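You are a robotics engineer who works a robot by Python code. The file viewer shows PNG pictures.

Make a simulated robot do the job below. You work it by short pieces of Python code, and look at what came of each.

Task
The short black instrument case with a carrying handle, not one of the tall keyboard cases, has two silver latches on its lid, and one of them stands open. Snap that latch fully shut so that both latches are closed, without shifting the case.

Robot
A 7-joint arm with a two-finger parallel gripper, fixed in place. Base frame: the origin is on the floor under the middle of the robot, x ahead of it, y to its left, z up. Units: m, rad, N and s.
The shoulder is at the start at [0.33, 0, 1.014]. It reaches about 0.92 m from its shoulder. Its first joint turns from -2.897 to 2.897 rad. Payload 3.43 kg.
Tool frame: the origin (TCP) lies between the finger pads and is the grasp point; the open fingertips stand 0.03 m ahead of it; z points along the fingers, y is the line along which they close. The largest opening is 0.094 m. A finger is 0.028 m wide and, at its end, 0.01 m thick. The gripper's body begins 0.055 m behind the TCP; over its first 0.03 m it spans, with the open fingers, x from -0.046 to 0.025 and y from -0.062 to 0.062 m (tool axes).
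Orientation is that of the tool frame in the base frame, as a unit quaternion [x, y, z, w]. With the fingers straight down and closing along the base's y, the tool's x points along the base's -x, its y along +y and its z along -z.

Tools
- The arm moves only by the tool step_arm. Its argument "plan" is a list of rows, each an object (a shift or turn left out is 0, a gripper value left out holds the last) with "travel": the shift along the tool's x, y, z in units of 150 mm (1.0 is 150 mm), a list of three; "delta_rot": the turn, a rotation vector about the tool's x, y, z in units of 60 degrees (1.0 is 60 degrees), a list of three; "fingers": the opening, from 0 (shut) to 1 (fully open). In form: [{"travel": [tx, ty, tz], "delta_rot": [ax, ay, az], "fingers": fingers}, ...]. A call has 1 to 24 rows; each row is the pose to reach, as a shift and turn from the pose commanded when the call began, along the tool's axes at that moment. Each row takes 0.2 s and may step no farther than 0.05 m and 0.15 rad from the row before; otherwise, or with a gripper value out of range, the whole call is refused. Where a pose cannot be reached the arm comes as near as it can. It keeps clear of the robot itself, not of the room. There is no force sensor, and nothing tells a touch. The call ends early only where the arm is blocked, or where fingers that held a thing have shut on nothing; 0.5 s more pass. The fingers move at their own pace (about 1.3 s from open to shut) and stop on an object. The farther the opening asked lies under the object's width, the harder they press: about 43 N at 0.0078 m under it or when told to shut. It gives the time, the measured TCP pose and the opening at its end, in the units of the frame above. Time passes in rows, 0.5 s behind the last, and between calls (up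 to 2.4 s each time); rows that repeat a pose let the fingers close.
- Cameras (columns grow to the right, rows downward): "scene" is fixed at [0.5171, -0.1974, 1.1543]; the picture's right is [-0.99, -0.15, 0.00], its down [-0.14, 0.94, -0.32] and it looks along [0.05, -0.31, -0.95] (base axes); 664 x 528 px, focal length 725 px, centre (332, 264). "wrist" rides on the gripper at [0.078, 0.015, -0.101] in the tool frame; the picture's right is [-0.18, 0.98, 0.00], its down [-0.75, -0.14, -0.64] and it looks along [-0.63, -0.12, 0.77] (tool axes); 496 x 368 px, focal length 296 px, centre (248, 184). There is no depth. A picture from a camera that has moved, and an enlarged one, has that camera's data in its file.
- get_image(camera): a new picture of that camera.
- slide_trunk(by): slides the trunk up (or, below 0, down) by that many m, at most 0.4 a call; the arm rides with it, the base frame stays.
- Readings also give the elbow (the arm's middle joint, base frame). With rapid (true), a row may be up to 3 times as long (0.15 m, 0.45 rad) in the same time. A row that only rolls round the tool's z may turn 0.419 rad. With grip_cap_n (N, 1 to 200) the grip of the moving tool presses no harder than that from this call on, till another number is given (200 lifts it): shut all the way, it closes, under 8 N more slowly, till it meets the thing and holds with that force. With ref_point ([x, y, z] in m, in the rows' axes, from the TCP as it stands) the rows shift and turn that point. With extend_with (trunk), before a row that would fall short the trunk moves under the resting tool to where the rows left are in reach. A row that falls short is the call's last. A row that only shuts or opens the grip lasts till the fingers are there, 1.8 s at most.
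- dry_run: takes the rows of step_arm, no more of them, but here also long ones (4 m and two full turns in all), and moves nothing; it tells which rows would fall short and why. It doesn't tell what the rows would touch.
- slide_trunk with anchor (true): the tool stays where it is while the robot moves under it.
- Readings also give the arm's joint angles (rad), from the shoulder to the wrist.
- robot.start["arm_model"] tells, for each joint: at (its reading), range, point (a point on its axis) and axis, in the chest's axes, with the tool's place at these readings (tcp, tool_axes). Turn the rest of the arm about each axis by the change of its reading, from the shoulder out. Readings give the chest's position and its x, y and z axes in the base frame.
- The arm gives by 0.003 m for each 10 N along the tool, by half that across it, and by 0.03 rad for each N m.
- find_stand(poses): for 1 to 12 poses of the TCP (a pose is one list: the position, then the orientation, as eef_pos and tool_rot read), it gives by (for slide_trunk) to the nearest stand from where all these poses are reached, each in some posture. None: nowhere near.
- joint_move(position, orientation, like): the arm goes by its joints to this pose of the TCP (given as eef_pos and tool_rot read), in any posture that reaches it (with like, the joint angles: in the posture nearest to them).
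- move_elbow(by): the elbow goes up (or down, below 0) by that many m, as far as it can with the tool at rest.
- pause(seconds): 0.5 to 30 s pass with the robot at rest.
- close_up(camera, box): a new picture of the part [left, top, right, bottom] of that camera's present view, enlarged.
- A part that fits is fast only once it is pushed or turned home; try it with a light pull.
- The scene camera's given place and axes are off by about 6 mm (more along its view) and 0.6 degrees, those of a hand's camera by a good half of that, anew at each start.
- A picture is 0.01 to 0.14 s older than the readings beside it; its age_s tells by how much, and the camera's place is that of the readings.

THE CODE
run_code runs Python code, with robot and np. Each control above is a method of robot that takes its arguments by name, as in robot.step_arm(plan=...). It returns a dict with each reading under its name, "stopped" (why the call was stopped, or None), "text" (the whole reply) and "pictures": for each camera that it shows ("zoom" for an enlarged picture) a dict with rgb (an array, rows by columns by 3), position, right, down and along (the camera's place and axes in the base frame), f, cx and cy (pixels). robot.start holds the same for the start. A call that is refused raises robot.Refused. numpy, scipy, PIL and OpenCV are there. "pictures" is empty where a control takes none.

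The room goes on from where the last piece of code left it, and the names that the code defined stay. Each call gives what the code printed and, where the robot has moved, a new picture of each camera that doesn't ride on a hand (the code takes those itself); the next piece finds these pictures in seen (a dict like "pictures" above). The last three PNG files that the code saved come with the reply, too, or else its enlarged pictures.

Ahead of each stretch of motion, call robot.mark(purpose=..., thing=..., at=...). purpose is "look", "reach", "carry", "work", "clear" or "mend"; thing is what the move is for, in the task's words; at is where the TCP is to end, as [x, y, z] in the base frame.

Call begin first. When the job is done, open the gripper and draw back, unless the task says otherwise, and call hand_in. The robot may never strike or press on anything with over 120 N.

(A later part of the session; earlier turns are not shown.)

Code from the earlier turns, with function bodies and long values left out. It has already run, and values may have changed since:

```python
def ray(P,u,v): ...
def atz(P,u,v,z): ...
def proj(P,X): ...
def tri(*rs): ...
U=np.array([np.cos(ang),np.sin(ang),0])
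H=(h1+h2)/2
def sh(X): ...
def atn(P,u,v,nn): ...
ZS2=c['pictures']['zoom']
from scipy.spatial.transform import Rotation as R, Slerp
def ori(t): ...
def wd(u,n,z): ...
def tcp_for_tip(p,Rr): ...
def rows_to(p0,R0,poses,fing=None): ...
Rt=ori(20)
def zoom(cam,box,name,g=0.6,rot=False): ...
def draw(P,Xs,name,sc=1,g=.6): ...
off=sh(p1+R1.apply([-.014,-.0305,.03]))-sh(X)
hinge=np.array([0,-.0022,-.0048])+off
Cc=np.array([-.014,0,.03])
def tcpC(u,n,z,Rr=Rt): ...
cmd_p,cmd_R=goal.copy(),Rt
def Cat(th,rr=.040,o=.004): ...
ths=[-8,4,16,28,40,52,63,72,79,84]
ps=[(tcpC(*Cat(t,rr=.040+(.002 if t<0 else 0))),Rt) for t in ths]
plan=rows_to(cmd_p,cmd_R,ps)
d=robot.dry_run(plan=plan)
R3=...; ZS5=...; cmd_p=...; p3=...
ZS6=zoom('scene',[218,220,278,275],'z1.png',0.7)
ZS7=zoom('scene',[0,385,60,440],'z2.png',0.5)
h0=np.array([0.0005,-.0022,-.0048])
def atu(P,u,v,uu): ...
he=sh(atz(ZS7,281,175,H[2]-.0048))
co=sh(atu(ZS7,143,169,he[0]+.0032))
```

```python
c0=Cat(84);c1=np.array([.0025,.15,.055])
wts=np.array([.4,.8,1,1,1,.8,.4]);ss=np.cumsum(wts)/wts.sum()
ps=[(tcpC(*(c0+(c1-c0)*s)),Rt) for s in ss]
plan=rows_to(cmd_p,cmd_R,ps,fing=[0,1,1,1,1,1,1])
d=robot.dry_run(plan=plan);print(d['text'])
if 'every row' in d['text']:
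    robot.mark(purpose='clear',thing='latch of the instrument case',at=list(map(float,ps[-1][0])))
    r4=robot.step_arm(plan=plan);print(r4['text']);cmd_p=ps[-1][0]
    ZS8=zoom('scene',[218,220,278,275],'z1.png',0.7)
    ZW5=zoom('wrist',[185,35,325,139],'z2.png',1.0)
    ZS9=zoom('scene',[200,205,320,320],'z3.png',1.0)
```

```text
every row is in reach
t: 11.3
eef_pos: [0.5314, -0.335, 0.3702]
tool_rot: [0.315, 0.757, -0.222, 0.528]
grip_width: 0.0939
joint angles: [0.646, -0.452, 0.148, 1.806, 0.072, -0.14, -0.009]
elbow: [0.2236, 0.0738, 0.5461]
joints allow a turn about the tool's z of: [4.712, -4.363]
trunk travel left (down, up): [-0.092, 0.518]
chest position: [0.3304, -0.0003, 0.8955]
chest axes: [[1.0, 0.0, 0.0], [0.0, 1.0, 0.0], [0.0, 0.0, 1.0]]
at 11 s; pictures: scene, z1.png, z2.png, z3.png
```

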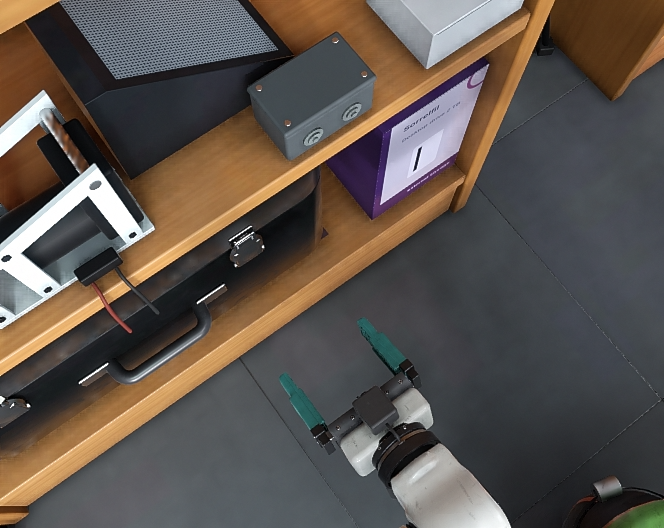

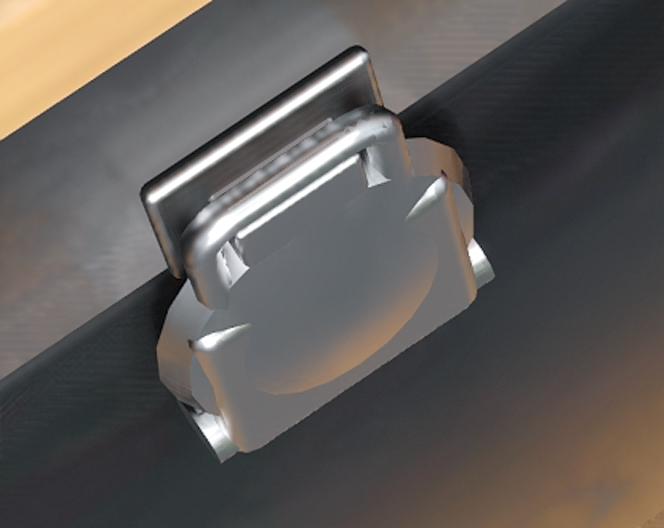

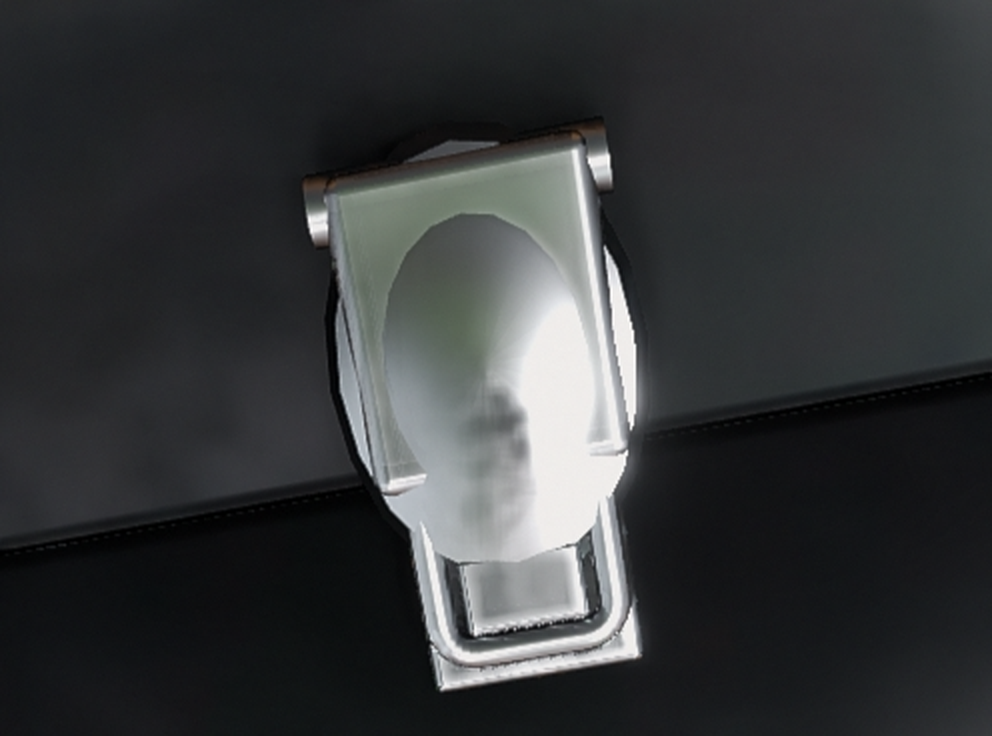

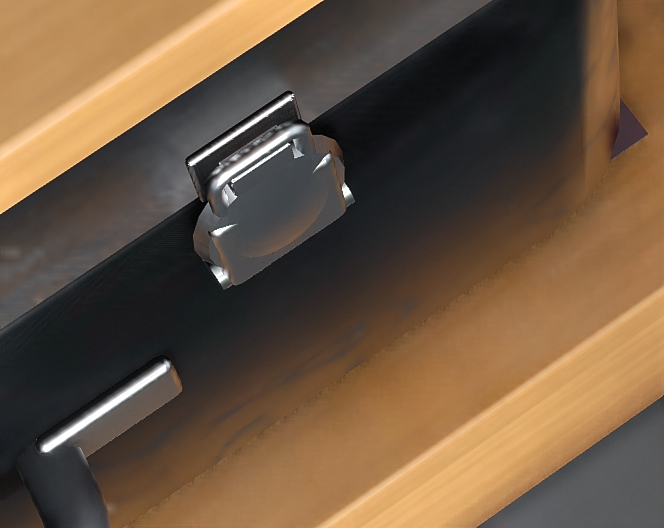

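Request:
hand_in()

```text
Handed in.
```

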